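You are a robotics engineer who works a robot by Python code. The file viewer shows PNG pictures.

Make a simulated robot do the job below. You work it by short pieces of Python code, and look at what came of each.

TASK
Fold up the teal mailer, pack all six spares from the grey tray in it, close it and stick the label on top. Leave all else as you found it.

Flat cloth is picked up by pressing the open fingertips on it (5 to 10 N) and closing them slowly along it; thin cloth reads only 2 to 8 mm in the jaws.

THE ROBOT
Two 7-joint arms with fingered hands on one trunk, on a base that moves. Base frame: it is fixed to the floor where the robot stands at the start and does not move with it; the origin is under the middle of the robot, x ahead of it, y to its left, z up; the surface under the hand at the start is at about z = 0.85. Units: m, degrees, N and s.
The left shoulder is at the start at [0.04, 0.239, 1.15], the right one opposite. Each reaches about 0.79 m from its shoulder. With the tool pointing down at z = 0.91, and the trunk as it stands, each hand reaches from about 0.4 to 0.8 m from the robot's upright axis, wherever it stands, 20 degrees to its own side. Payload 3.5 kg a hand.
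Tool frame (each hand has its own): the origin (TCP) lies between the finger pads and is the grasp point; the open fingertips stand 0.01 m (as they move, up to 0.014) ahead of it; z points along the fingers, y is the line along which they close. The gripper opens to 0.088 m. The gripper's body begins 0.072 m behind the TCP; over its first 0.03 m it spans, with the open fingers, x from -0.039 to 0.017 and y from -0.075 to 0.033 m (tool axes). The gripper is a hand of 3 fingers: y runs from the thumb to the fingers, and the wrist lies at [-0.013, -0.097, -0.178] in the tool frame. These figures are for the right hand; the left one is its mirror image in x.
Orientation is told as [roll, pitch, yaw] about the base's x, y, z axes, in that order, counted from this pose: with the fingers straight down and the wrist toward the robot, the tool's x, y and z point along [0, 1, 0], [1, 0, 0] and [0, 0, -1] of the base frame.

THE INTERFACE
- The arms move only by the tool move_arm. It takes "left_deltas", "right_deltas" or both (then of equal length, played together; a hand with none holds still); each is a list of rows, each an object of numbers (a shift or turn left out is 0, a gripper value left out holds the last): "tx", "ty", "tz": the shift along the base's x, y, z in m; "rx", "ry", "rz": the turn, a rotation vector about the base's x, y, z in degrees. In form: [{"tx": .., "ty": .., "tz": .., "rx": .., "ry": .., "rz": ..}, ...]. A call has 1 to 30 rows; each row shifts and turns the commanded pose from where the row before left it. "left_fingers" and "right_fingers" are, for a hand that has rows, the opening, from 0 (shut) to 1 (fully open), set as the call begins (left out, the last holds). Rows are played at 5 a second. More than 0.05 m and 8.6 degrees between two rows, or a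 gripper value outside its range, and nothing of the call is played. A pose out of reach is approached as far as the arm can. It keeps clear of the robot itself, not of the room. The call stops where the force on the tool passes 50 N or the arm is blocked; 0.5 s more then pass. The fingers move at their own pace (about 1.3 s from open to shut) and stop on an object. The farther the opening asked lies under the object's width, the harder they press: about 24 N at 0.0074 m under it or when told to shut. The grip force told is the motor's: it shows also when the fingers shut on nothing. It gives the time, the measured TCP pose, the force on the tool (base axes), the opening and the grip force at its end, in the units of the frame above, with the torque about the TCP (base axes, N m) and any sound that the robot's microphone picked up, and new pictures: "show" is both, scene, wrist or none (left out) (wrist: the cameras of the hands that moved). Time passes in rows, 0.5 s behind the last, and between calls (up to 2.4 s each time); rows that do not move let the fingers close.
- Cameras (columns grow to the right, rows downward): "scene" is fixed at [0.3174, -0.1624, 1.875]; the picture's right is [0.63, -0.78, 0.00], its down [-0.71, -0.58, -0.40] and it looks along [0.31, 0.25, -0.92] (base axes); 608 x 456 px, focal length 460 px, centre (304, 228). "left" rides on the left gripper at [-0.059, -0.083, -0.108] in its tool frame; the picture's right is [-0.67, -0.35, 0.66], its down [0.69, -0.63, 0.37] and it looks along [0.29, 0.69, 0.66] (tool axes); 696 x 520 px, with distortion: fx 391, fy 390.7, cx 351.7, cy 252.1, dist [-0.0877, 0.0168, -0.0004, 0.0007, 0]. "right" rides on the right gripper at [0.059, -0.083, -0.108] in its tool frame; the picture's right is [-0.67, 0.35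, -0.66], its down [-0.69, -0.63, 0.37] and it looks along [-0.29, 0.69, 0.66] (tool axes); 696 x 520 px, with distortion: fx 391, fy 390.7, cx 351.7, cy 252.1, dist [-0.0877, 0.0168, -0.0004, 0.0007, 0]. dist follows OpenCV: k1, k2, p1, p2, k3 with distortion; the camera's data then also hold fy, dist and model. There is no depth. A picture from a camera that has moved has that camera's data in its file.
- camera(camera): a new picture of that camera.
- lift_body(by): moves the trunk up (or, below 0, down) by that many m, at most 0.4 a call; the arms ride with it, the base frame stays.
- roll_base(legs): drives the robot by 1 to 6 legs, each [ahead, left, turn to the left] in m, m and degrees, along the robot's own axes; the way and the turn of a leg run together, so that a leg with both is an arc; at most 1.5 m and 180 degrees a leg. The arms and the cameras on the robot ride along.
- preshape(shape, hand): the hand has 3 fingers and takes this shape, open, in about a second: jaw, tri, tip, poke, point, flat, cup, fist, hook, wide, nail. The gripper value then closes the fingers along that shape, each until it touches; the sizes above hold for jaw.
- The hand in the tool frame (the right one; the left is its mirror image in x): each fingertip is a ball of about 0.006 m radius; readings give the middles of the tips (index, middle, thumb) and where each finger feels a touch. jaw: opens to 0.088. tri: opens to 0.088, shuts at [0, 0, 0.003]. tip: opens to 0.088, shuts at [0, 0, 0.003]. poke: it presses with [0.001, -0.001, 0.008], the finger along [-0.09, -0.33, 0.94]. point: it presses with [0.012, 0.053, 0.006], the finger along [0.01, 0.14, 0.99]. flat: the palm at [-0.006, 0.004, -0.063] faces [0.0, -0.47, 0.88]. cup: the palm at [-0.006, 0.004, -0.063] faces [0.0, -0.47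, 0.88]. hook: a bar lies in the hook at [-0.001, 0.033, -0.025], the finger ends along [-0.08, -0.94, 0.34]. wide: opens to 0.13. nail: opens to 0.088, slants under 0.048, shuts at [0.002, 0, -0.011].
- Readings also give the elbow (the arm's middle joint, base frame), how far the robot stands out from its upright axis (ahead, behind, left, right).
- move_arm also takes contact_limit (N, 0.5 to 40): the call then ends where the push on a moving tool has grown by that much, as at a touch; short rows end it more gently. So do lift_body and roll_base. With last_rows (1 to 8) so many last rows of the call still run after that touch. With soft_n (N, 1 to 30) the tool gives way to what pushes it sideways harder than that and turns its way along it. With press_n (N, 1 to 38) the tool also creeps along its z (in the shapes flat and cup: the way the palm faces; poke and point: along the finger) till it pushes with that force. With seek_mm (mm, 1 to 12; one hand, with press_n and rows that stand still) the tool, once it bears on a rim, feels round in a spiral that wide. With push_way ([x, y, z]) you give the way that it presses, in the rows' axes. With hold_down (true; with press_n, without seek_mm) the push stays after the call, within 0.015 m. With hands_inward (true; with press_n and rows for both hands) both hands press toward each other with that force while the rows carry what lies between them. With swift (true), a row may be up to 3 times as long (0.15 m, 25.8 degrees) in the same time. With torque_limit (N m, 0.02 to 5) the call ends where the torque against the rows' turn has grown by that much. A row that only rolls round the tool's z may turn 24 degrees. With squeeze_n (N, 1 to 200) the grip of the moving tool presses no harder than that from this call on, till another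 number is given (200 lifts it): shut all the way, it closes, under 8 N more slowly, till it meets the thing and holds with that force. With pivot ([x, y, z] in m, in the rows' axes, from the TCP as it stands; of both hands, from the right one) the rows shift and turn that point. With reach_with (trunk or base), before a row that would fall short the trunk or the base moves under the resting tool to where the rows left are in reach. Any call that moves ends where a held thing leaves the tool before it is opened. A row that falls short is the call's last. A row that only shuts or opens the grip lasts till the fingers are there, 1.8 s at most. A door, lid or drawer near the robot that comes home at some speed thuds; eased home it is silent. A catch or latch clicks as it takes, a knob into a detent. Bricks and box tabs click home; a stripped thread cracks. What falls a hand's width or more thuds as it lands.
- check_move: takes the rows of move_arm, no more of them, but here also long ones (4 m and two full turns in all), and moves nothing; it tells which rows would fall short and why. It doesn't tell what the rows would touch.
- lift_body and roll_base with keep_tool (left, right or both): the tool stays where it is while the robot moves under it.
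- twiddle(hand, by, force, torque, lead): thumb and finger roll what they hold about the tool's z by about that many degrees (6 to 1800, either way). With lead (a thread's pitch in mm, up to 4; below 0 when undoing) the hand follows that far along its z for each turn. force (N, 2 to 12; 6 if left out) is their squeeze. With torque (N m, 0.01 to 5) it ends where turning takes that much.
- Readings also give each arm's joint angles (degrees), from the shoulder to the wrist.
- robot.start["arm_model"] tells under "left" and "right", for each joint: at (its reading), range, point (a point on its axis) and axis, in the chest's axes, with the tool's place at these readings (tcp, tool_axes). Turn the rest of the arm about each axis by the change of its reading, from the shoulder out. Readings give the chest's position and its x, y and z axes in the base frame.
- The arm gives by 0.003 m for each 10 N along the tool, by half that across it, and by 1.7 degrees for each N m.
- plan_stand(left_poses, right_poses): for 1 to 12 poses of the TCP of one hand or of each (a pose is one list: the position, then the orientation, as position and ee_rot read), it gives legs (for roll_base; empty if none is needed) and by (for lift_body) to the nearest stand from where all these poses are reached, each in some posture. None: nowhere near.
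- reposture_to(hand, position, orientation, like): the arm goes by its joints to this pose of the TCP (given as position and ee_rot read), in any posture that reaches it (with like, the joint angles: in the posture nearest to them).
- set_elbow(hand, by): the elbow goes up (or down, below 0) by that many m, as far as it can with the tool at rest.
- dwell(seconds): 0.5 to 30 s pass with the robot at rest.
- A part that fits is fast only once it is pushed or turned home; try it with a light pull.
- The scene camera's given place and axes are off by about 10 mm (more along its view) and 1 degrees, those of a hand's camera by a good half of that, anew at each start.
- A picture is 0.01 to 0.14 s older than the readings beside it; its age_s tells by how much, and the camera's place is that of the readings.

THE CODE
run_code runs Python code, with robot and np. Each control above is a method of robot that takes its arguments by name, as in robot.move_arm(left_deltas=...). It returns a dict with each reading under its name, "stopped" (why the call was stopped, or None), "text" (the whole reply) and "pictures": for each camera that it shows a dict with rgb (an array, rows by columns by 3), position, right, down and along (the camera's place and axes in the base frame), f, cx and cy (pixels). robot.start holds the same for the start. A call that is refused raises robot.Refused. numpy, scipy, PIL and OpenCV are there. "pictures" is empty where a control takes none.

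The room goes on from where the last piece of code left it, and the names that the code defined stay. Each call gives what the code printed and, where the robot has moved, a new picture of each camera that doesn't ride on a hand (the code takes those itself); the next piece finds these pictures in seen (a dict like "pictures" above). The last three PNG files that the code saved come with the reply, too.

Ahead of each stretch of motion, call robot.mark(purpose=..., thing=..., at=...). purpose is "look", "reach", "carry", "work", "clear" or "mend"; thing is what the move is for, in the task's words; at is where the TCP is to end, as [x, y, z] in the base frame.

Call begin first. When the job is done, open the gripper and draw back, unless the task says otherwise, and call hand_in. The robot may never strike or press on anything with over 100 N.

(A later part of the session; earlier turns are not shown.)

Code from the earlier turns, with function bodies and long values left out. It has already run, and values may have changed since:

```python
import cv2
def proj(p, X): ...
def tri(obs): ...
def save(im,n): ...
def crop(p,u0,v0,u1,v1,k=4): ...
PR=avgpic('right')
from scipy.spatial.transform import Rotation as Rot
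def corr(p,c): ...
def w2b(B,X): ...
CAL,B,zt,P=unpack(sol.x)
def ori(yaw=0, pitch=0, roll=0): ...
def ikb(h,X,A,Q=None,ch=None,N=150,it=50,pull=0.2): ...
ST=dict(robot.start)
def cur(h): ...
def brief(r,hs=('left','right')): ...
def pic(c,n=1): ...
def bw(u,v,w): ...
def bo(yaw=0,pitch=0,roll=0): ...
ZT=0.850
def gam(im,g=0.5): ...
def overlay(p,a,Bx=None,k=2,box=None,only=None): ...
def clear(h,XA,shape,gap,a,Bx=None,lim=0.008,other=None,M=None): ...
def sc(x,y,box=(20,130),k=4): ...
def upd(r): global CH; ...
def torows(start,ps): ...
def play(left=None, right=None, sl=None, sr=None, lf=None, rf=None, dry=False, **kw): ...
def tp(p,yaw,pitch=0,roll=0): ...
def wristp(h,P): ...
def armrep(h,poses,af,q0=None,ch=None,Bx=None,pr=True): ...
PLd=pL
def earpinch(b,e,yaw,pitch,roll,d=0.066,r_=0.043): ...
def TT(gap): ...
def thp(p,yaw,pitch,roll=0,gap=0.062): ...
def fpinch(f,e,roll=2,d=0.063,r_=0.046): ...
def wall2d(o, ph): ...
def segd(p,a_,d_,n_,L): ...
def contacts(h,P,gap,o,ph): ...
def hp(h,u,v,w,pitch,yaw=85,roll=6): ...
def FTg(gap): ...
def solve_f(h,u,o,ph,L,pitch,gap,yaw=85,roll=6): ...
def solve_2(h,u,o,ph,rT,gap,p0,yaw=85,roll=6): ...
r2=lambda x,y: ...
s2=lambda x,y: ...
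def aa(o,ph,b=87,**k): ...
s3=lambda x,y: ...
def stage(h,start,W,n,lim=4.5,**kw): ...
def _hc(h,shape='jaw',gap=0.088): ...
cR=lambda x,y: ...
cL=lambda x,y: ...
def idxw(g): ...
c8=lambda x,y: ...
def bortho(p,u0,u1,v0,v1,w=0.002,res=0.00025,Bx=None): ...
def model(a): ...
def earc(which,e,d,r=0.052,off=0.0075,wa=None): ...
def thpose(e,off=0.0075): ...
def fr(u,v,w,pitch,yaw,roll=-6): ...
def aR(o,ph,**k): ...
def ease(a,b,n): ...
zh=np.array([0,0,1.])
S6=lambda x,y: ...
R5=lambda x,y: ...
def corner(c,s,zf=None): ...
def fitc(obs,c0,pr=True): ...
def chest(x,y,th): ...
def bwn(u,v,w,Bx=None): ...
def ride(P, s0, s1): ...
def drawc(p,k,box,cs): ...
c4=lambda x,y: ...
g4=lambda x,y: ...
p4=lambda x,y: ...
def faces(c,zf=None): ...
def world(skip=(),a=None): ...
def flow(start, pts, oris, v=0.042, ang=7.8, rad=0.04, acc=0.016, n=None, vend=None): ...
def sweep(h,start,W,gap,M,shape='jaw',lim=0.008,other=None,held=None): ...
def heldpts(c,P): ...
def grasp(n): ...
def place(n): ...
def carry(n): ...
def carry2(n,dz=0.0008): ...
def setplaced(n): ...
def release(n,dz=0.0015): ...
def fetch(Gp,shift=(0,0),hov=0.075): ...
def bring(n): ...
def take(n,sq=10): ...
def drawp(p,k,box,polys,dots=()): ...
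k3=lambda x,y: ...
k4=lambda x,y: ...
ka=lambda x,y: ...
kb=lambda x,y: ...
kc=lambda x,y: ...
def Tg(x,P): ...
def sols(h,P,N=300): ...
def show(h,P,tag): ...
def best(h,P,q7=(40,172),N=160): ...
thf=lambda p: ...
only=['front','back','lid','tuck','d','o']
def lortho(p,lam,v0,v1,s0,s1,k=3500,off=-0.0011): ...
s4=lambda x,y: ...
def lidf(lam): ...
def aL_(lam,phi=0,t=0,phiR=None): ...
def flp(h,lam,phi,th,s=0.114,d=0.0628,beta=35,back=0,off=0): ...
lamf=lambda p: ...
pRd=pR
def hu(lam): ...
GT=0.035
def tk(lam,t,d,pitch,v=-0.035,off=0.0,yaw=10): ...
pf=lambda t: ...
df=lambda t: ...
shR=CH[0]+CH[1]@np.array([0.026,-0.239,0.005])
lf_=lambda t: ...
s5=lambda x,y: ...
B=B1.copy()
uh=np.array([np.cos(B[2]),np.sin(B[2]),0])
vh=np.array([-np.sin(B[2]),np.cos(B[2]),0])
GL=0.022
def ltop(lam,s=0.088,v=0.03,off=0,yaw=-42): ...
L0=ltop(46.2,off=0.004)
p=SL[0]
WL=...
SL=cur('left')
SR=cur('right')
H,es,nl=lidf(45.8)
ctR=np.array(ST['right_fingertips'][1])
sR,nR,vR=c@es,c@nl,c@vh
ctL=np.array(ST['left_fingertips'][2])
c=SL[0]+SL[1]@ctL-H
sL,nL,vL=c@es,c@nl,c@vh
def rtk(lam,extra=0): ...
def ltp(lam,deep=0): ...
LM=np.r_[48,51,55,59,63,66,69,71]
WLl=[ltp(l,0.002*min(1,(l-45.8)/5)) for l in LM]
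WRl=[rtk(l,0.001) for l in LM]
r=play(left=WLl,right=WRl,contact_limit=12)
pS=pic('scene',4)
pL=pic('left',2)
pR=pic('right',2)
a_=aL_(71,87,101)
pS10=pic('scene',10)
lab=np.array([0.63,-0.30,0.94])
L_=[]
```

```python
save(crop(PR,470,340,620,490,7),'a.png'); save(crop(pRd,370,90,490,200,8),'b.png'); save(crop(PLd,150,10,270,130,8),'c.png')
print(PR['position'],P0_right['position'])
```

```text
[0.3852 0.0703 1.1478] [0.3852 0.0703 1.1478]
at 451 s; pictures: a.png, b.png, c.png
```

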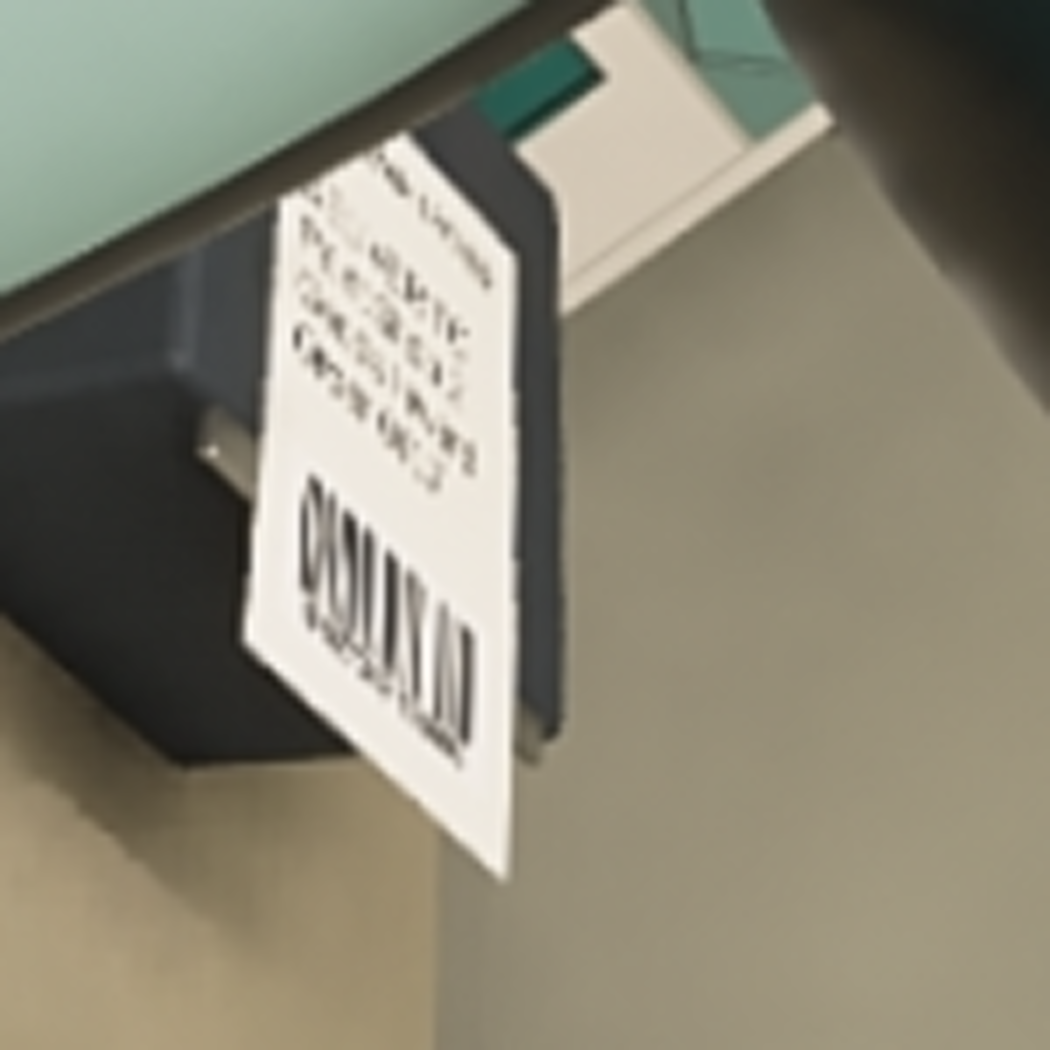

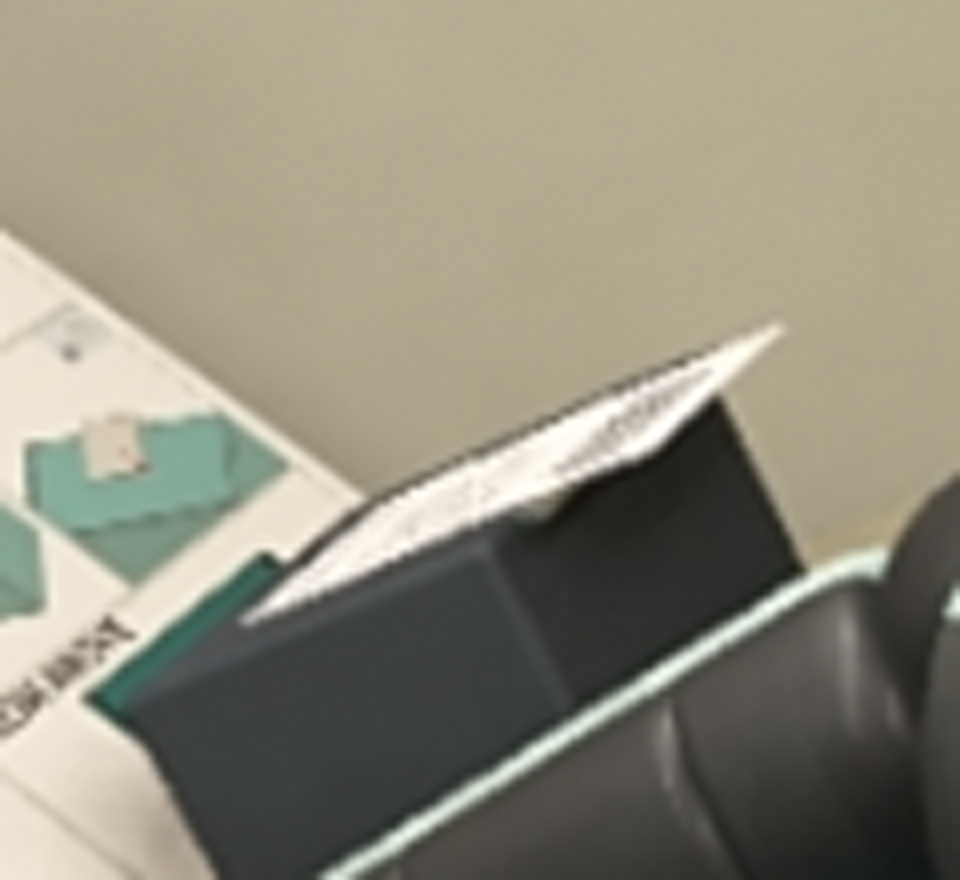

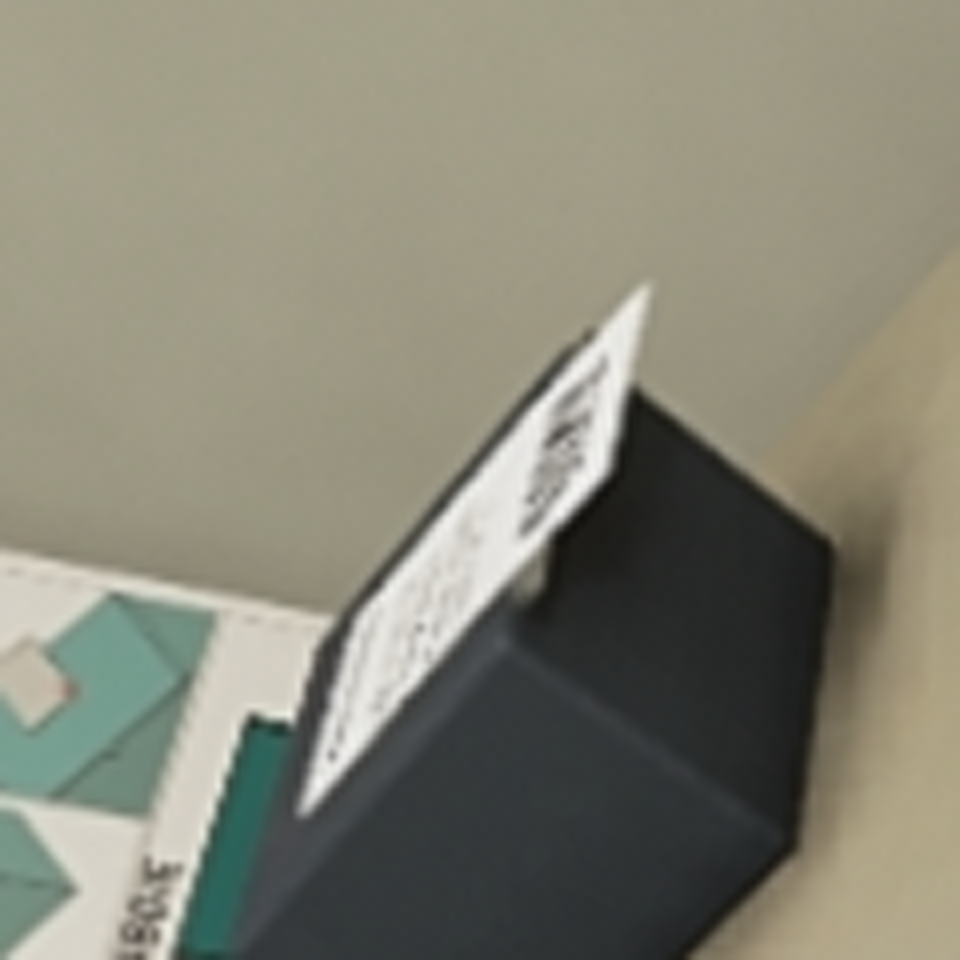

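```python
s9=lambda x,y:sc(x,y,(405,265),9); a7=lambda x,y:sc(x,y,(470,340),7); b8=lambda x,y:sc(x,y,(370,90),8); c8=lambda x,y:sc(x,y,(150,10),8)
PRc=corr(PR,CAL['right']); LB={}
for nm,o in dict(NL=[(pS10,*s9(197,693)),(PRc,*a7(241,642)),(pRd,*b8(652,455)),(PLd,*c8(614,472))],NR=[(pS10,*s9(490,908)),(PRc,*a7(506,885)),(pRd,*b8(788,322)),(PLd,*c8(652,280))],
    FL=[(pS10,*s9(453,304)),(pRd,*b8(236,628)),(PLd,*c8(299,820))],FR=[(pS10,*s9(737,500)),(PRc,*a7(518,258)),(pRd,*b8(378,512)),(PLd,*c8(340,638))],
    dNL=[(pS10,*s9(195,522)),(PRc,*a7(178,362)),(pRd,*b8(480,542)),(PLd,*c8(502,640))],dNR=[(pS10,*s9(635,840)),(PRc,*a7(562,735)),(PLd,*c8(592,328))],
    barL=[(pS10,*s9(213,580)),(PRc,*a7(200,455)),(PLd,*c8(530,600))],botR=[(pS10,*s9(535,880)),(PRc,*a7(183,768)),(PLd,*c8(836,545))]).items():
    X,res=tri(o); LB[nm]=X; X2,_=tri([x for x in o if x[0] is pS10 or x[0] is PLd]); print(nm,X.round(4),np.round(res,4),'scene+L',X2.round(4))
print('size',np.linalg.norm(LB['NL']-LB['NR']),np.linalg.norm(LB['NL']-LB['FL']),np.linalg.norm(LB['NR']-LB['FR']))
d=(LB['FL']+LB['FR']-LB['NL']-LB['NR'])/2; print('heading',np.degrees(np.arctan2(d[1],d[0])),'slope',np.degrees(np.arcsin(d[2]/np.linalg.norm(d))))
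save(crop(pS10,380,140,608,345,5),'s.png')
```

```text
NL [ 0.5902 -0.2672  0.922 ] [0.002  0.004  0.0075 0.0033] scene+L [ 0.588  -0.2678  0.9205]
NR [ 0.5919 -0.3442  0.9227] [0.0029 0.0039 0.008  0.003 ] scene+L [ 0.5899 -0.3453  0.9204]
FL [ 0.7057 -0.2634  0.9221] [0.0025 0.0073 0.0048] scene+L [ 0.7028 -0.2656  0.9218]
FR [ 0.7089 -0.3403  0.9224] [0.0039 0.0066 0.0098 0.0007] scene+L [ 0.7071 -0.3408  0.9213]
dNL [ 0.6226 -0.2451  0.9224] [0.0016 0.0033 0.0069 0.0031] scene+L [ 0.6209 -0.2459  0.9208]
dNR [ 0.6219 -0.3643  0.9213] [0.0017 0.0033 0.0041] scene+L [ 0.6214 -0.3645  0.9189]
barL [ 0.6132 -0.2567  0.9205] [0.0006 0.0024 0.0023] scene+L [ 0.6141 -0.2559  0.9191]
botR [ 0.6224 -0.3637  0.8504] [0.0009 0.0029 0.0023] scene+L [ 0.6229 -0.3633  0.8481]
size 0.076993014517681 0.11564052253643556 0.1170059458253117
heading 1.895970133829904 slope -0.05979489080055727
at 451 s; pictures: s.png
```

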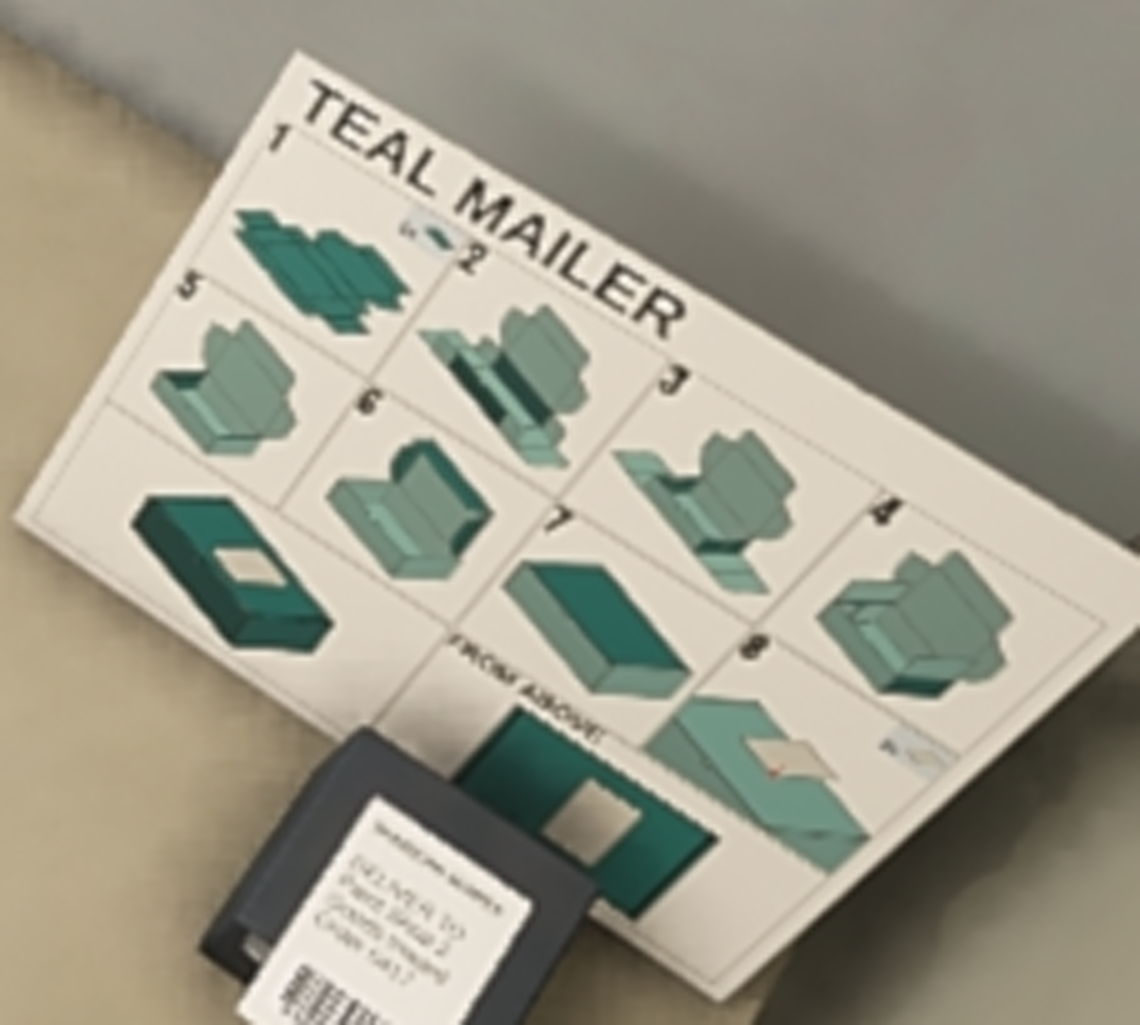

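```python
LBc=np.array([0.5895,-0.3062,0.9213]); LBh=1.9; LBL=0.116; LBW=0.077
def labA(head,tilt,thumb_up=True):
    # tool z along the heading, tilted down by tilt
    h,t=np.radians([head,tilt]); f=np.array([np.cos(h),np.sin(h),0]); z=f*np.cos(t)-zh*np.sin(t); up=f*np.sin(t)+zh*np.cos(t)
    y=-up if thumb_up else up; return np.stack([np.cross(y,z),y,z],1)
def bestg(h,P,ch,N=200):
    rng=np.random.default_rng(1); lo=np.array([0,-10,-100,30,0,-150,-120]); hi=np.array([110,110,0,135,160,-20,160])
    Q,e,m,el=ikb(h,P[0],P[1],Q=rng.uniform(lo,hi,(N,7)),ch=ch,it=35,pull=0.0)
    k=(e<0.002)&(Q[:,5]<0)&(Q[:,0]<125)&(Q[:,0]>-10)&(el[:,2]>0.95)&(el[:,2]<1.2)
    if not k.any(): return None
    i=np.where(k)[0][np.argmin(np.abs(el[k,2]-1.05))]; return Q[i].round().astype(int).tolist(),int(round(m[i])),el[i].round(2).tolist()
bh=np.degrees(B[2])
for stand in[(-0.06,0.12,-5),(-0.03,0.15,-8),(0,0.18,-10)]:
    ch=chest(*stand); print(stand)
    print('  b pick ',bestg('right',(LBc+[0.012,0,0],labA(LBh,5)),ch))
    print('  b place',bestg('right',(bw(-0.046,0,0.102),labA(bh,38)),ch))
    print('  a pick ',bestg('right',(LBc+[0.012,0,0],labA(LBh,28,False)),ch))
    print('  a place',bestg('right',(bw(-0.046,0,0.102),labA(bh,30,False)),ch))
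    print('  L press',bestg('left',(bw(0.045,0,0.096),bo(-80)),ch))
```

```text
(-0.06, 0.12, -5)
  b pick  ([51, 59, -40, 78, 67, -50, -144], 28, [0.15, -0.36, 1.05])
  b place None
  a pick  ([52, 61, -66, 70, -68, -43, 172], 0, [0.15, -0.36, 1.05])
  a place None
  L press ([44, 61, -19, 95, 130, -101, -19], 34, [0.21, 0.57, 1.05])
(-0.03, 0.15, -8)
  b pick  ([49, 60, -39, 79, 70, -49, -148], 24, [0.15, -0.34, 1.05])
  b place ([100, -23, -63, 56, 100, -119, -47], 0, [0.24, 0.1, 1.12])
  a pick  ([79, 62, -117, 71, -43, -68, -166], 6, [0.2, -0.33, 1.13])
  a place None
  L press ([36, 66, -16, 107, 128, -95, -14], 36, [0.23, 0.61, 1.05])
(0, 0.18, -10)
  b pick  ([46, 62, -37, 81, 73, -48, -154], 18, [0.15, -0.33, 1.05])
  b place ([87, -23, -58, 71, 100, -139, -32], 0, [0.27, 0.1, 1.07])
  a pick  ([78, 64, -117, 72, -47, -69, -163], 9, [0.2, -0.31, 1.13])
  a place None
  L press ([31, 68, -14, 117, 124, -90, -8], 27, [0.26, 0.64, 1.05])
at 451 s; pictures: none, as the robot has not moved
```

```python
def bestg(h,P,ch,N=240):
    rng=np.random.default_rng(1); lo=np.array([0,-10,-110,30,20,-150,-150]); hi=np.array([120,110,0,135,160,-20,120])
    Q,e,m,el=ikb(h,P[0],P[1],Q=rng.uniform(lo,hi,(N,7)),ch=ch,it=35,pull=0.0)
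    k=(e<0.002)&(Q[:,5]<0)&(Q[:,0]<135)&(Q[:,0]>-10)&(el[:,2]>0.95)&(el[:,2]<1.33)&(Q[:,4]>0)
    if not k.any(): return None
    i=np.where(k)[0][np.argmax(m[k])]; return Q[i].round().astype(int).tolist(),int(round(m[i])),el[i].round(2).tolist()
for stand in[(-0.03,0.22,0),(-0.02,0.26,0),(-0.02,0.22,8),(0,0.28,-5)]:
    ch=chest(*stand); print(stand)
    for rel in(0,20):
        Ap=labA(LBh+rel,8); Aq=Rot.from_rotvec(vh*np.radians(30)).as_matrix()@labA(bh+rel,8)
        print('  rel',rel,'pick ',bestg('right',(LBc+[0.011,0,0],Ap),ch),' place',bestg('right',(bw(-0.046,0,0.102),Aq),ch))
    print('  L press',bestg('left',(bw(0.045,0,0.096),bo(-80)),ch))
```

```text
(-0.03, 0.22, 0)
  rel 0 pick  ([66, 11, 81, 76, 21, -100, 146], 26, [0.3, -0.05, 1.0])  place ([116, 5, -89, 89, 116, -91, -39], 28, [0.31, 0.11, 1.23])
  rel 20 pick  ([65, 23, 80, 60, 34, -113, 138], 34, [0.29, -0.11, 1.02])  place ([113, 15, -90, 103, 101, -74, -54], 38, [0.33, 0.06, 1.23])
  L press ([48, 33, -14, 101, 118, -121, 4], 43, [0.25, 0.58, 0.97])
(-0.02, 0.26, 0)
  rel 0 pick  ([66, 18, 84, 70, 21, -100, 143], 29, [0.31, -0.04, 1.01])  place ([115, 12, -90, 100, 114, -91, -35], 35, [0.33, 0.11, 1.23])
  rel 20 pick  ([63, 31, 80, 50, 35, -110, 135], 37, [0.29, -0.11, 1.03])  place ([74, 10, -58, 112, 100, -131, -41], 32, [0.33, 0.06, 1.03])
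  L press ([49, 27, -16, 103, 114, -123, 9], 41, [0.27, 0.59, 0.96])
(-0.02, 0.22, 8)
  rel 0 pick  ([67, 16, 94, 85, 20, -108, 140], 32, [0.35, -0.03, 1.01])  place ([114, 13, -90, 98, 116, -93, -30], 36, [0.35, 0.12, 1.23])
  rel 20 pick  ([63, 27, 93, 70, 34, -124, 136], 36, [0.34, -0.09, 1.01])  place ([75, 12, -59, 111, 101, -131, -35], 33, [0.36, 0.06, 1.04])
  L press ([56, 29, -25, 95, 116, -114, -2], 48, [0.24, 0.59, 0.99])
(0, 0.28, -5)
  rel 0 pick  ([65, 17, 79, 66, 24, -99, 144], 28, [0.3, -0.05, 1.01])  place ([117, 10, -90, 103, 114, -89, -35], 33, [0.34, 0.12, 1.24])
  rel 20 pick  ([65, 32, 76, 43, 35, -106, 133], 39, [0.28, -0.12, 1.04])  place ([72, 7, -59, 115, 102, -134, -41], 29, [0.32, 0.06, 1.02])
  L press ([43, 30, -14, 112, 113, -123, 16], 32, [0.29, 0.61, 0.95])
at 451 s; pictures: none, as the robot has not moved
```

```python
def lst(h,P,ch,tag,N=300):
    rng=np.random.default_rng(1); lo=np.array([0,0,-110,20,20,-120,-172]); hi=np.array([120,120,0,135,160,-10,0])
    Q,e,m,el=ikb(h,P[0],P[1],Q=rng.uniform(lo,hi,(N,7)),ch=ch,it=35,pull=0.0)
    k=(e<0.002)&(Q[:,5]<0)&(Q[:,0]<140)&(Q[:,0]>-10)&(Q[:,2]<20)&(Q[:,6]<20)&(m>2)
    Q,m,el=Q[k],m[k],el[k]; print(tag)
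    if not len(Q): return
    o=np.argsort(el[:,2])
    for i in o[np.linspace(0,len(o)-1,4).astype(int)]: print('     ',Q[i].round().astype(int),'mar',round(m[i]),'elb',el[i].round(2))
for stand in[(-0.02,0.24,0),(-0.03,0.2,-3)]:
    for rel,tilt in((0,8),(20,8),(0,20)):
        lst('right',(LBc+[0.011,0,0],labA(LBh+rel,tilt)),chest(*stand),f'{stand} rel {rel} tilt {tilt}')
```

```text
(-0.02, 0.24, 0) rel 0 tilt 8
      [  31   70  -19   73   88  -51 -170] mar 2 elb [ 0.15 -0.27  1.06]
      [  33   73  -24   73   90  -48 -170] mar 2 elb [ 0.15 -0.27  1.07]
      [  34   74  -27   73   91  -46 -170] mar 2 elb [ 0.15 -0.27  1.08]
      [  35   75  -29   73   92  -45 -170] mar 2 elb [ 0.15 -0.28  1.08]
(-0.02, 0.24, 0) rel 20 tilt 8
(-0.02, 0.24, 0) rel 0 tilt 20
      [  39   45   17   67   71  -97 -169] mar 3 elb [ 0.21 -0.2   0.99]
      [  40   67  -19   67   92  -72 -165] mar 7 elb [ 0.18 -0.26  1.06]
      [  46   75  -37   67  100  -62 -167] mar 5 elb [ 0.18 -0.27  1.1 ]
      [  58   81  -62   68  110  -50 -170] mar 2 elb [ 0.19 -0.27  1.14]
(-0.03, 0.2, -3) rel 0 tilt 8
      [  35   43    8   75   67  -77 -169] mar 3 elb [ 0.17 -0.24  0.97]
      [  44   70  -37   76   83  -47 -159] mar 13 elb [ 0.15 -0.31  1.07]
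      [  67   79  -78   77   92  -27 -158] mar 14 elb [ 0.17 -0.31  1.15]
      [  93   77 -120   77  112   -9 -170] mar 2 elb [ 0.2  -0.29  1.2 ]
(-0.03, 0.2, -3) rel 20 tilt 8
(-0.03, 0.2, -3) rel 0 tilt 20
      [  45   34   20   69   61 -102 -168] mar 4 elb [ 0.22 -0.2   0.97]
      [  50   66  -33   69   91  -69 -158] mar 14 elb [ 0.18 -0.29  1.07]
      [  66   75  -68   70  103  -51 -160] mar 12 elb [ 0.19 -0.3   1.14]
      [  90   75 -108   70  121  -34 -170] mar 2 elb [ 0.21 -0.28  1.2 ]
at 451 s; pictures: none, as the robot has not moved
```

```python
SR=cur('right'); SL=cur('left'); stand=(-0.03,0.19,-2)
Rmid=(np.array([0.37,0.07,1.02]),ori(75,0,35))
WR=flow(SR,[SR[0]-0.012*uh+0.004*zh-0.008*vh,SR[0]-0.012*uh+0.06*zh-0.09*vh,Rmid[0]],[(0.08,SR[1]),(1,Rmid[1])],rad=[0.01,0.04],v=0.035,ang=8.2)
n=len(WR); LM=np.interp(np.arange(n),[0,1,7,n],[71.5,73,86,86]); WLl=[ltp(l,0.002) for l in LM]
print([round(float(np.linalg.norm(wristp('right',P)-shR)),3) for P in WR])
sweep('right',SR,WR,GT,world(a=aL_(71,87,96)),shape='wide',lim=0.012,other=('left',SL,'jaw',GL))
rl=torows(SL,WLl); rr=torows(SR,WR); ck=robot.check_move(left_deltas=rl,right_deltas=rr)['text']; print(ck[:400])
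if ck.startswith('every row'):
    robot.mark(purpose='work',thing='teal mailer, lid',at=WLl[-1][0].round(4).tolist())
    r=play(left=WLl,right=WR)
    pS=pic('scene',4); pL=pic('left',2); pR=pic('right',2)
    save(overlay(pS,aL_(86,88,94),B,4,(20,120,270,380),only=only),'s.png')
    save(cv2.resize(gam(pR['rgb'],0.8),None,fx=2,fy=2,interpolation=cv2.INTER_CUBIC),'r.png')
```

```text
[0.322, 0.293, 0.264, 0.246, 0.242, 0.256, 0.282, 0.316, 0.355, 0.396, 0.438, 0.479, 0.52, 0.552, 0.568]
  rows 15 {'itip/front': (10, 1), 'mtip/front': (9, 1), 'itip/tuck': (7, 1), 'mtip/tuck': (3, 1), 'mid/tuck': (7, 1), 'mid/lid': (11, 6), 'mtip/lid': (6, 6), 'mtip/dR': (11, 6), 'itip/lid': (10, 7)}
right hand would fall short: row 4, 5, 6, 7 (row 4: joint 4 at its end (1 is at the shoulder); short by 0.016 m and 5.0 degrees; another posture of the arm reaches the last pose; with reach_with the robot looks for a place from which the rows are in reach)
left fingertips at the last pose, as now bent (base frame): [[0.427, 0.353, 0.949], [0.437, 0.362, 0.948], [0.407, 0.383, 0.949]]
right fingert
at 451 s; pictures: scene
```

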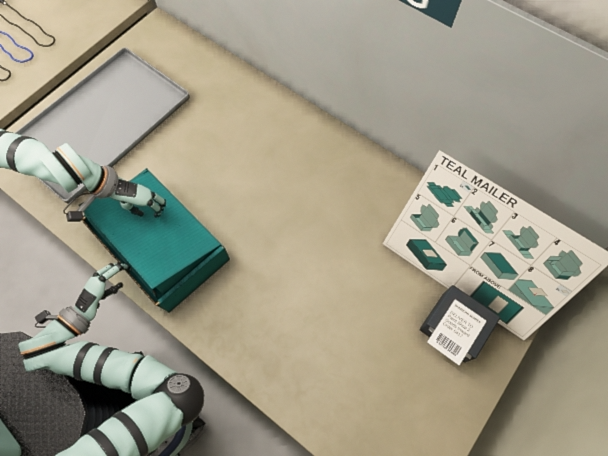

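```python
WR=flow(SR,[SR[0]-0.012*uh+0.008*zh,SR[0]-0.006*uh+0.095*zh-0.01*vh,np.array([0.335,0.2,1.035]),Rmid[0]],[(0.02,SR[1]),(0.3,ori(12,-10,0)),(1,Rmid[1])],rad=[0.008,0.04,0.05],v=0.036,ang=8.2)
n=len(WR); LM=np.interp(np.arange(n),[0,1,7,n],[71.5,73,86,86]); WLl=[ltp(l,0.002) for l in LM]
print([round(float(np.linalg.norm(wristp('right',P)-shR)),3) for P in WR])
worst={}
for i in range(n):
    for k,v in clear('right',WR[i],'wide',GT,None,lim=0.012,other=('left',WLl[i],'jaw',GL),M=world(a=aL_(LM[max(0,i-1)],87,96))).items(): worst[k]=min(worst.get(k,(99,0)),(v,i))
print(worst)
rl=torows(SL,WLl); rr=torows(SR,WR); ck=robot.check_move(left_deltas=rl,right_deltas=rr)['text']; print(ck[:400])
if ck.startswith('every row') and all(v[0]>2 for v in worst.values()):
    robot.mark(purpose='work',thing='teal mailer, lid',at=WLl[-1][0].round(4).tolist())
    r=play(left=WLl,right=WR)
    pS=pic('scene',4); pL=pic('left',2); pR=pic('right',2)
    save(overlay(pS,aL_(86,88,94),B,4,(20,120,270,380),only=only),'s.png')
    save(cv2.resize(gam(pR['rgb'],0.8),None,fx=2,fy=2,interpolation=cv2.INTER_CUBIC),'r.png')
```

```text
[0.322, 0.306, 0.302, 0.308, 0.322, 0.326, 0.34, 0.362, 0.391, 0.423, 0.457, 0.492, 0.528, 0.555, 0.568]
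{'mtip/tuck': (10, 0)}
every row is in reach
left fingertips at the last pose, as now bent (base frame): [[0.427, 0.353, 0.949], [0.437, 0.362, 0.948], [0.407, 0.383, 0.949]]
right fingertips at the last pose, as now bent (base frame): [[0.374, 0.095, 1.019], [0.385, 0.093, 1.011], [0.365, 0.048, 1.017]]
left rows 15 max step 0.003 0.0
right rows 15 max step 0.027 8.1
t 454.8 stopped: None
  left [0.4191, 0.3685, 0.953] [0.0, 0.3, -48.4] F [1.5, 0.2, 3.8] gap 0.022 grip 0.1 q [83, 59, -73, 106, 89, -60, 43]
  right [0.3715, 0.0705, 1.0163] [34.9, -0.3, 74.4] F [0.3, -0.2, 0.1] gap 0.0341 grip 0.0 q [67, 44, -25, 62, 164, -142, 23]
  | left_touch: [-, -, [-0.0043, -0.0211, 0.0096]]
  | left joints allow a turn about the tool's z of: [110.0, -130.0]
  | right joints allow a turn about the tool's z of: [150.0, 0.0]
   miss left [-0.3 -0.4 -0.6] 0.1
   miss right [ 1.5  0.5 -3.7] 0.7
at 455 s; pictures: scene, s.png, r.png
```

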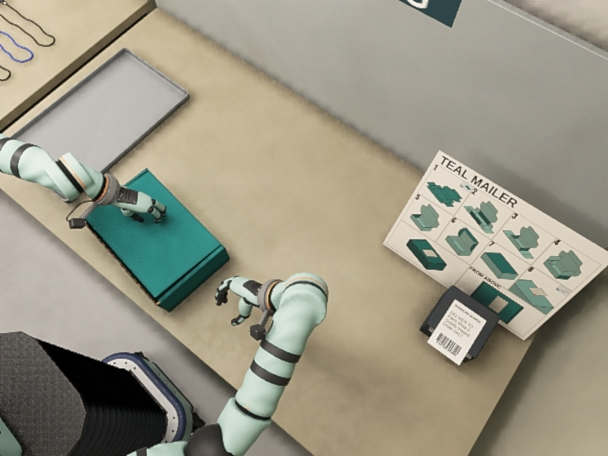

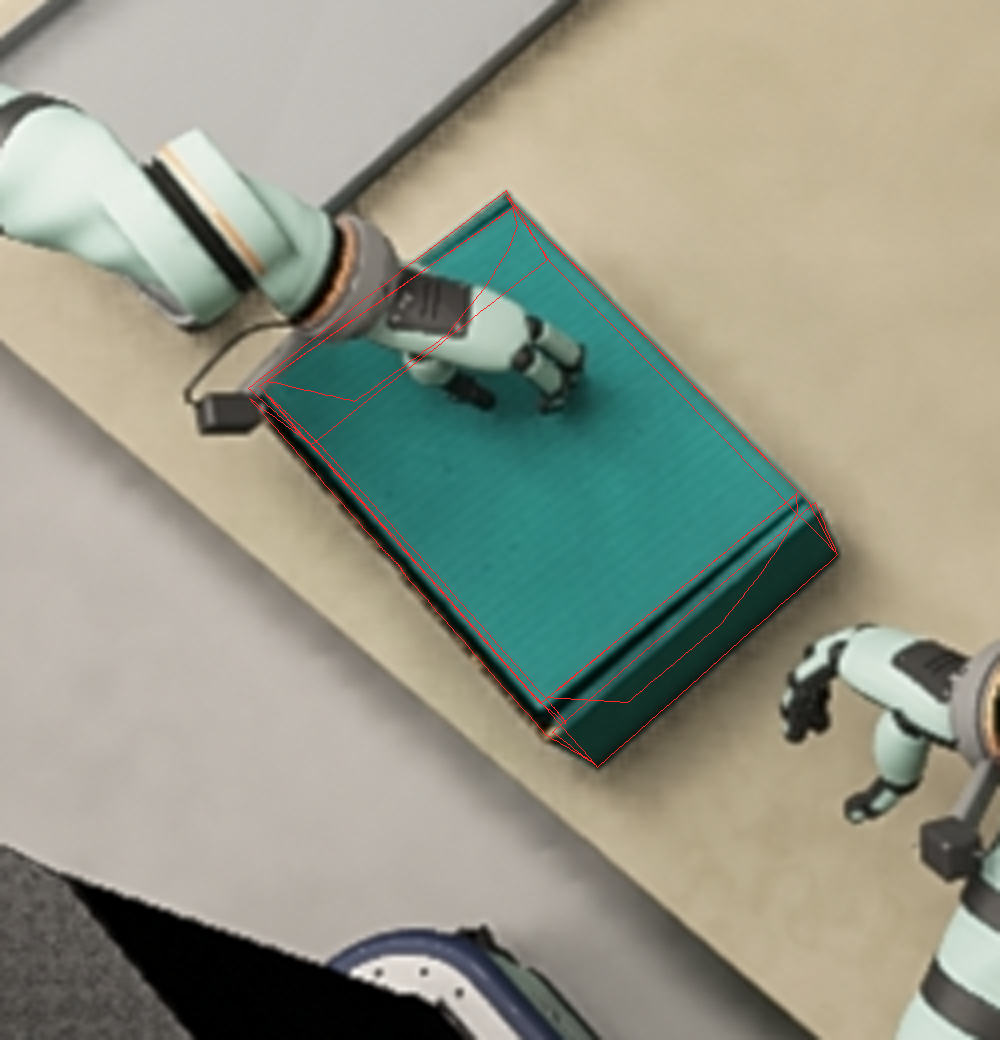

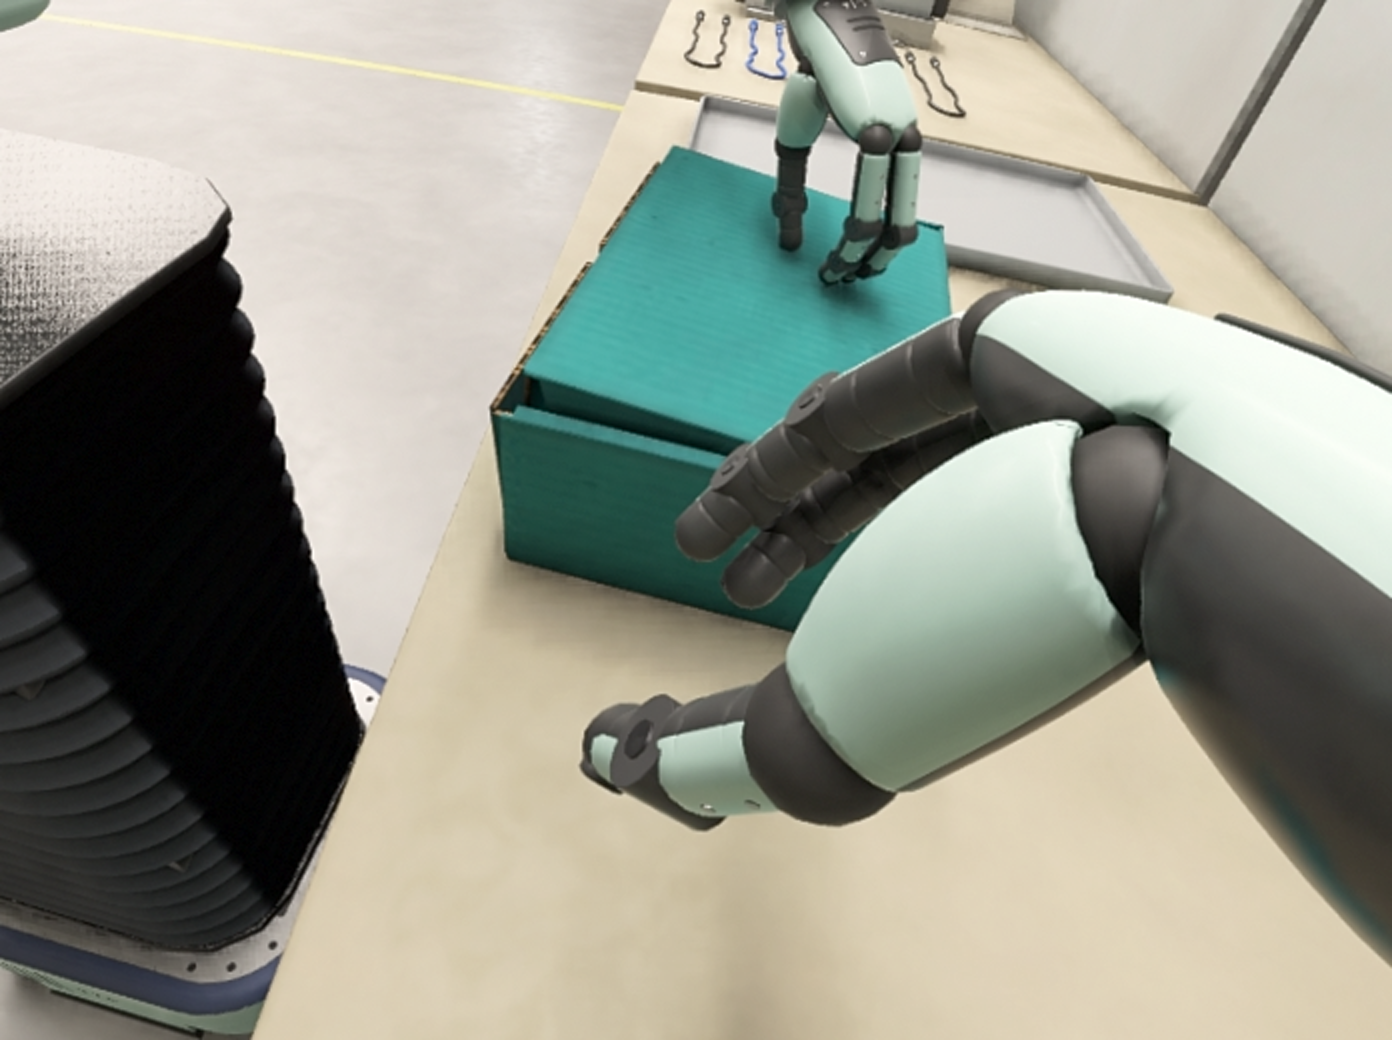

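```python
robot.mark(purpose='work',thing='teal mailer, lid',at=(cur('left')[0]-[0,0,0.009]).round(4).tolist())
r=upd(robot.move_arm(left_deltas=[{}]*7,press_n=14)); brief(r,['left'])
X,A=cur('left'); print([(w2b(B,X+A@np.array(t))-[0,0,ZT]).round(4).tolist() for t in ST['left_touch'] if t is not None])
pS=pic('scene',4); pR=pic('right',2)
save(overlay(pS,aL_(90,88,90),B,4,(20,120,270,380),only=['lid','front','o']),'s.png'); save(crop(pR,220,50,500,330,4),'r.png')
```

```text
t 456.5 stopped: None
  left [0.4187, 0.3684, 0.9441] [0.0, -0.2, -48.3] F [0.0, -0.5, 12.6] gap 0.0217 grip 0.0 q [82, 58, -73, 105, 87, -58, 43]
  | left_mean force: [0.77, -0.08, 6.16]
  | left_touch: [[-0.0084, 0.0176, 0.0103], -, [-0.003, -0.0205, 0.0099]]
  | right_mean force: [-0.05, 0.16, 0.1]
  | left joints allow a turn about the tool's z of: [110.0, -130.0]
[[0.0218, -0.0014, 0.0839], [-0.0029, 0.0281, 0.0841]]
at 456 s; pictures: scene, s.png, r.png
```

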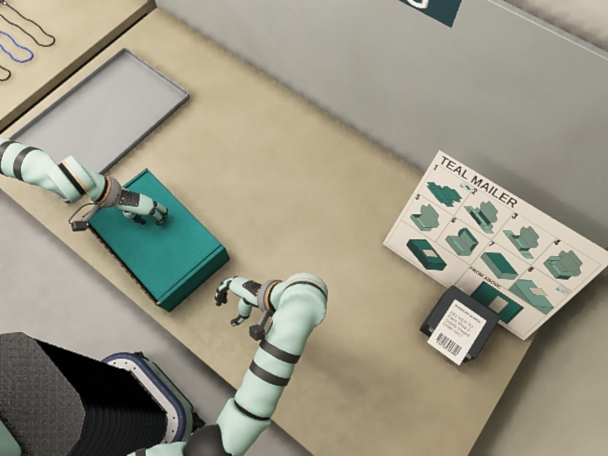

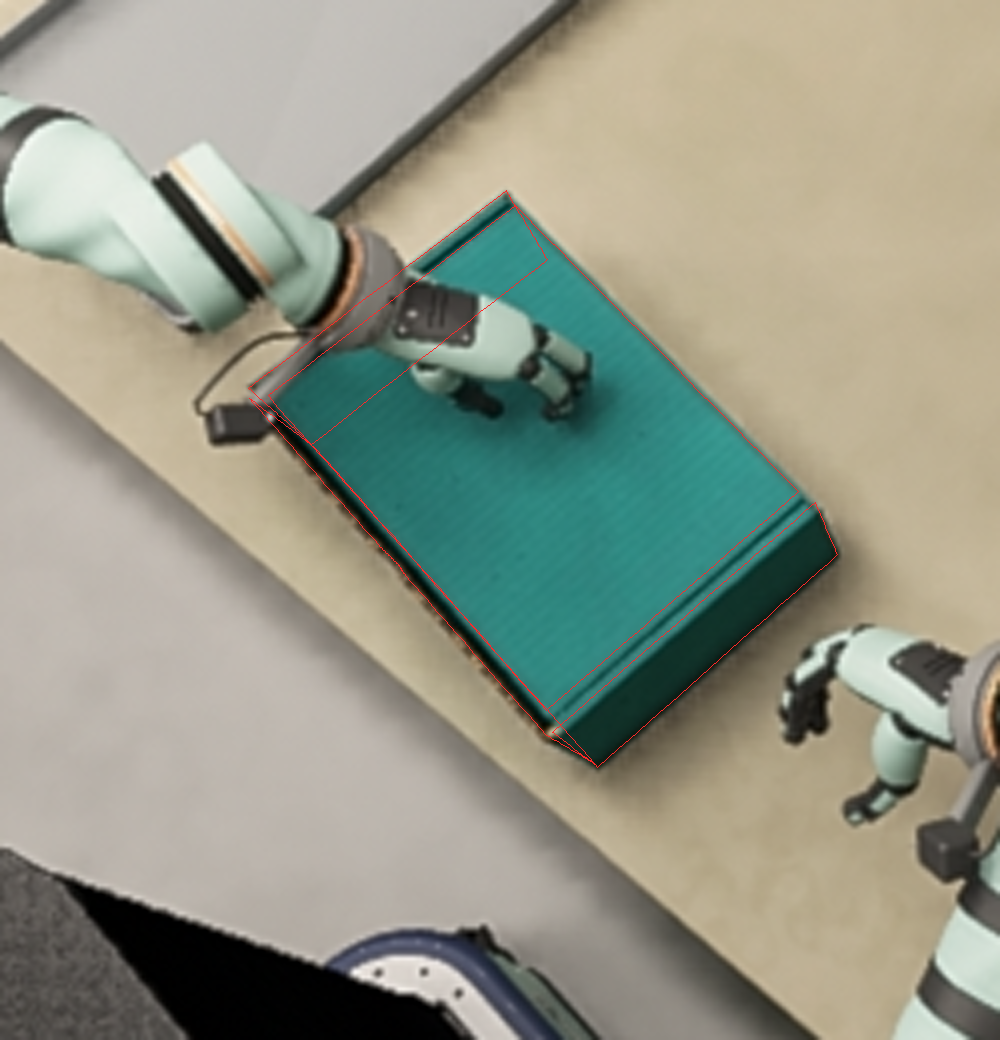

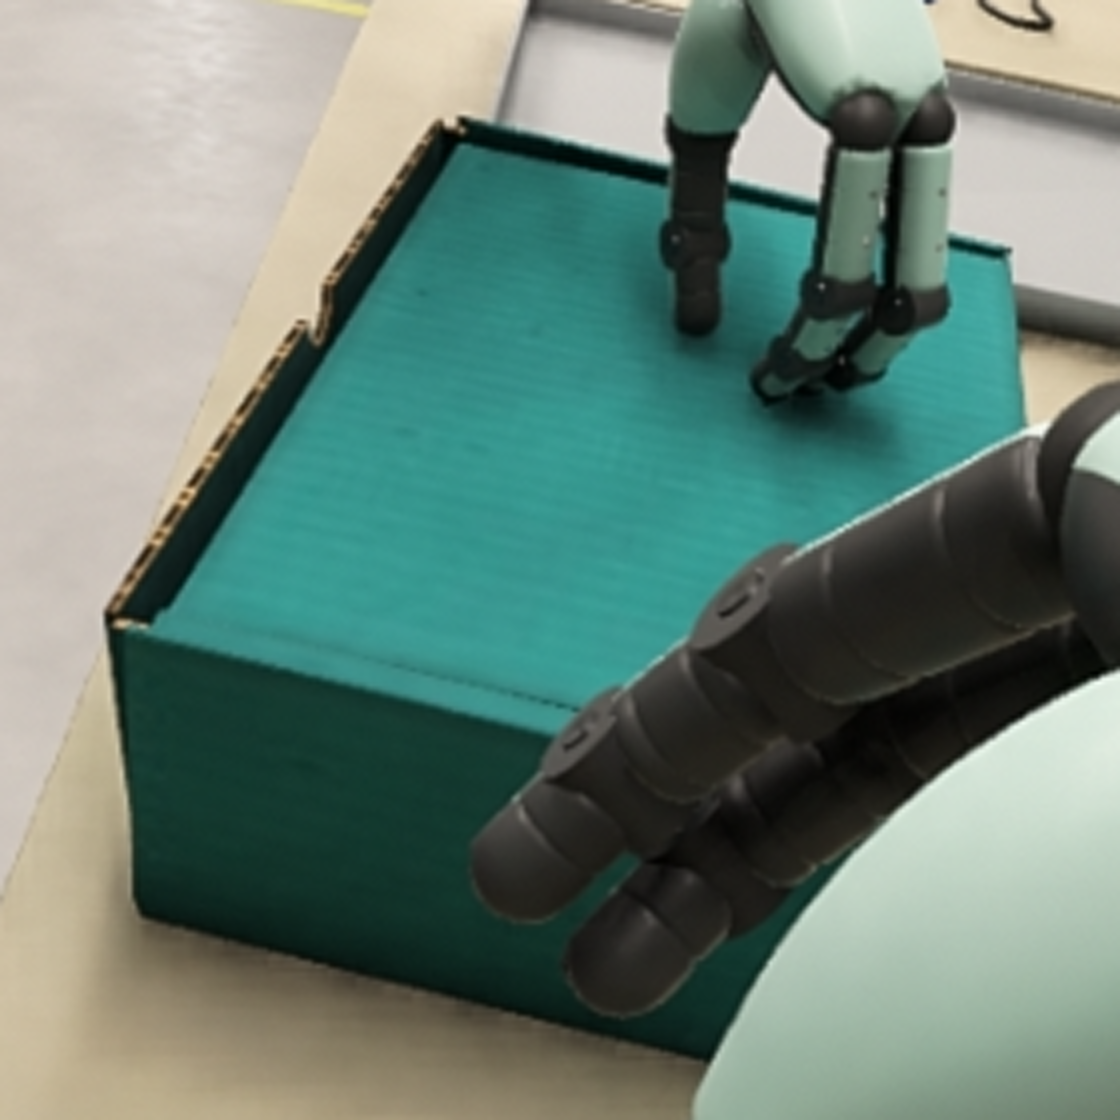

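```python
s_now=ST['robot x, y, heading']; chn=chest(*stand); SR=cur('right'); SL=cur('left')
Ap=labA(LBh,9); Xp=LBc+0.0115*np.array([np.cos(np.radians(LBh)),np.sin(np.radians(LBh)),0])
pre=(Xp-np.array([0.045,0.0015,0])+[0,0,0.003],Ap)
Rv=(np.array([0.50,-0.12,1.0]),ori(88,0,-38))            # post-roll, thumb right, fingers forward and down
print(np.degrees(Rot.from_matrix(Rv[1]@ride(SR,s_now,stand)[1].T).magnitude()),np.degrees(Rot.from_matrix(Ap@Rv[1].T).magnitude()),np.degrees(Rot.from_matrix(Ap@ride(SR,s_now,stand)[1].T).magnitude()))
Rv0=ride(Rv,stand,s_now); Lpost=(np.array([0.485,0.41,1.01]),bo(-72)); L0=ride(Lpost,stand,s_now)
WR=flow(SR,[Rv0[0]],[(1,Rv0[1])],ang=8.3); WL=flow(SL,[SL[0]+[0,0.002,0.06],L0[0]],[(0.2,SL[1]),(1,L0[1])],rad=0.04,n=len(WR))
play(left=WL,right=WR,dry=True); q=armrep('right',WR[2::3]+[WR[-1]],aL_(90,88,90))
W2=flow(Rv,[pre[0]+[-0.02,0.02,0.03],pre[0],Xp],[(0.7,Ap)],ang=8.3,rad=0.02); print(len(W2))
q=armrep('right',[Rv]+W2[1::2]+[W2[-1]],aL_(90,88,90),q0=q,ch=chn)
print(clear('right',(Xp,Ap),'wide',0.026,None,lim=0.03,M={}))
```

```text
73.59249222860738 99.6218983769867 146.60044895084357
left rows 10 max step 0.027 5.7
right rows 10 max step 0.009 7.6
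every row is in reach
left fingertips at the last pose, as now bent (base frame): [[0.404, 0.503, 1.0], [0.418, 0.504, 1.0], [0.403, 0.538, 1.001]]
right fingertips at the last pose, as now bent (base frame): [[0.401, 0.013, 0.995], [0.412, 0.012, 1.004], [0.4, -0.034, 0.999]]
   [0.379 0.046 1.012] [  60   47  -17   76  145 -130    5] err 0.0 mar 19 elb [ 0.15 -0.11  1.06] oR 316 table 197
   [0.387 0.021 1.007] [  50   48   -5   91  127 -121  -14] err 0.0 mar 37 elb [ 0.12 -0.13  1.03] oR 325 table 187
   [ 0.396 -0.004  1.001] [  39   42    8  102  111 -112  -35] err 0.0 mar 42 elb [ 0.08 -0.12  0.98] oR 324 table 173
   [ 0.398 -0.011  1.   ] [  36   40   11  105  108 -109  -43] err 0.0 mar 39 elb [ 0.07 -0.11  0.96] oR 323 table 170
16
   [ 0.5  -0.12  1.  ] [  36   43    9  104  108 -106  -44] err 0.0 mar 40 elb [ 0.18 -0.25  0.97] oR 421 table 108
   [ 0.505 -0.145  0.993] [  36   45    9  103  108 -110  -56] err 0.0 mar 41 elb [ 0.17 -0.25  0.97] oR 429 table 115
   [ 0.511 -0.172  0.986] [  35   47    8  102  105 -111  -71] err 0.0 mar 42 elb [ 0.17 -0.26  0.98] oR 436 table 122
   [ 0.517 -0.2    0.978] [  33   48    8  102   99 -110  -87] err 0.0 mar 42 elb [ 0.16 -0.27  0.98] oR 441 table 126
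   [ 0.523 -0.228  0.971] [  31   48    9  102   92 -108 -105] err 0.0 mar 42 elb [ 0.15 -0.27  0.97] oR 446 table 126
   [ 0.529 -0.255  0.963] [  27   47   10  101   83 -102 -126] err 0.0 mar 43 elb [ 0.13 -0.27  0.97] oR 452 table 124
   [ 0.536 -0.282  0.954] [  24   48   11   99   75  -91 -147] err 0.0 mar 25 elb [ 0.12 -0.27  0.96] oR 462 table 122
   [ 0.571 -0.306  0.924] [  28   50    5   86   71  -77 -161] err 0.0 mar 11 elb [ 0.13 -0.28  0.97] oR 469 table 110
   [ 0.601 -0.306  0.921] [  34   50   -1   78   71  -72 -163] err 0.0 mar 9 elb [ 0.16 -0.27  0.99] oR 465 table 113
   [ 0.601 -0.306  0.921] [  34   53   -4   78   72  -70 -162] err 0.0 mar 10 elb [ 0.16 -0.28  1.  ] oR 469 table 118
Traceback (most recent call last):
  File "code227", line 12, in <module>
    print(clear('right',(Xp,Ap),'wide',0.026,None,lim=0.03,M={}))
          ~~~~~^^^^^^^^^^^^^^^^^^^^^^^^^^^^^^^^^^^^^^^^^^^^^^^^^
  File "code35", line 37, in clear
    for n,Q in (M or {k:b2w(Bx,v) for k,v in model(a).items()}).items():
                                             ~~~~~^^^
  File "code147", line 8, in model
    Tf=hinge([-D,0,0],[0,1,0],g('f')); f=-D-G['HF']
                              ~^^^^^
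  File "code147", line 4, in <lambda>
    g=lambda k:a.get(k,0); D,W=G['D'],G['W']; out={}
               ^^^^^
AttributeError: 'NoneType' object has no attribute 'get'
at 456 s; pictures: scene
```

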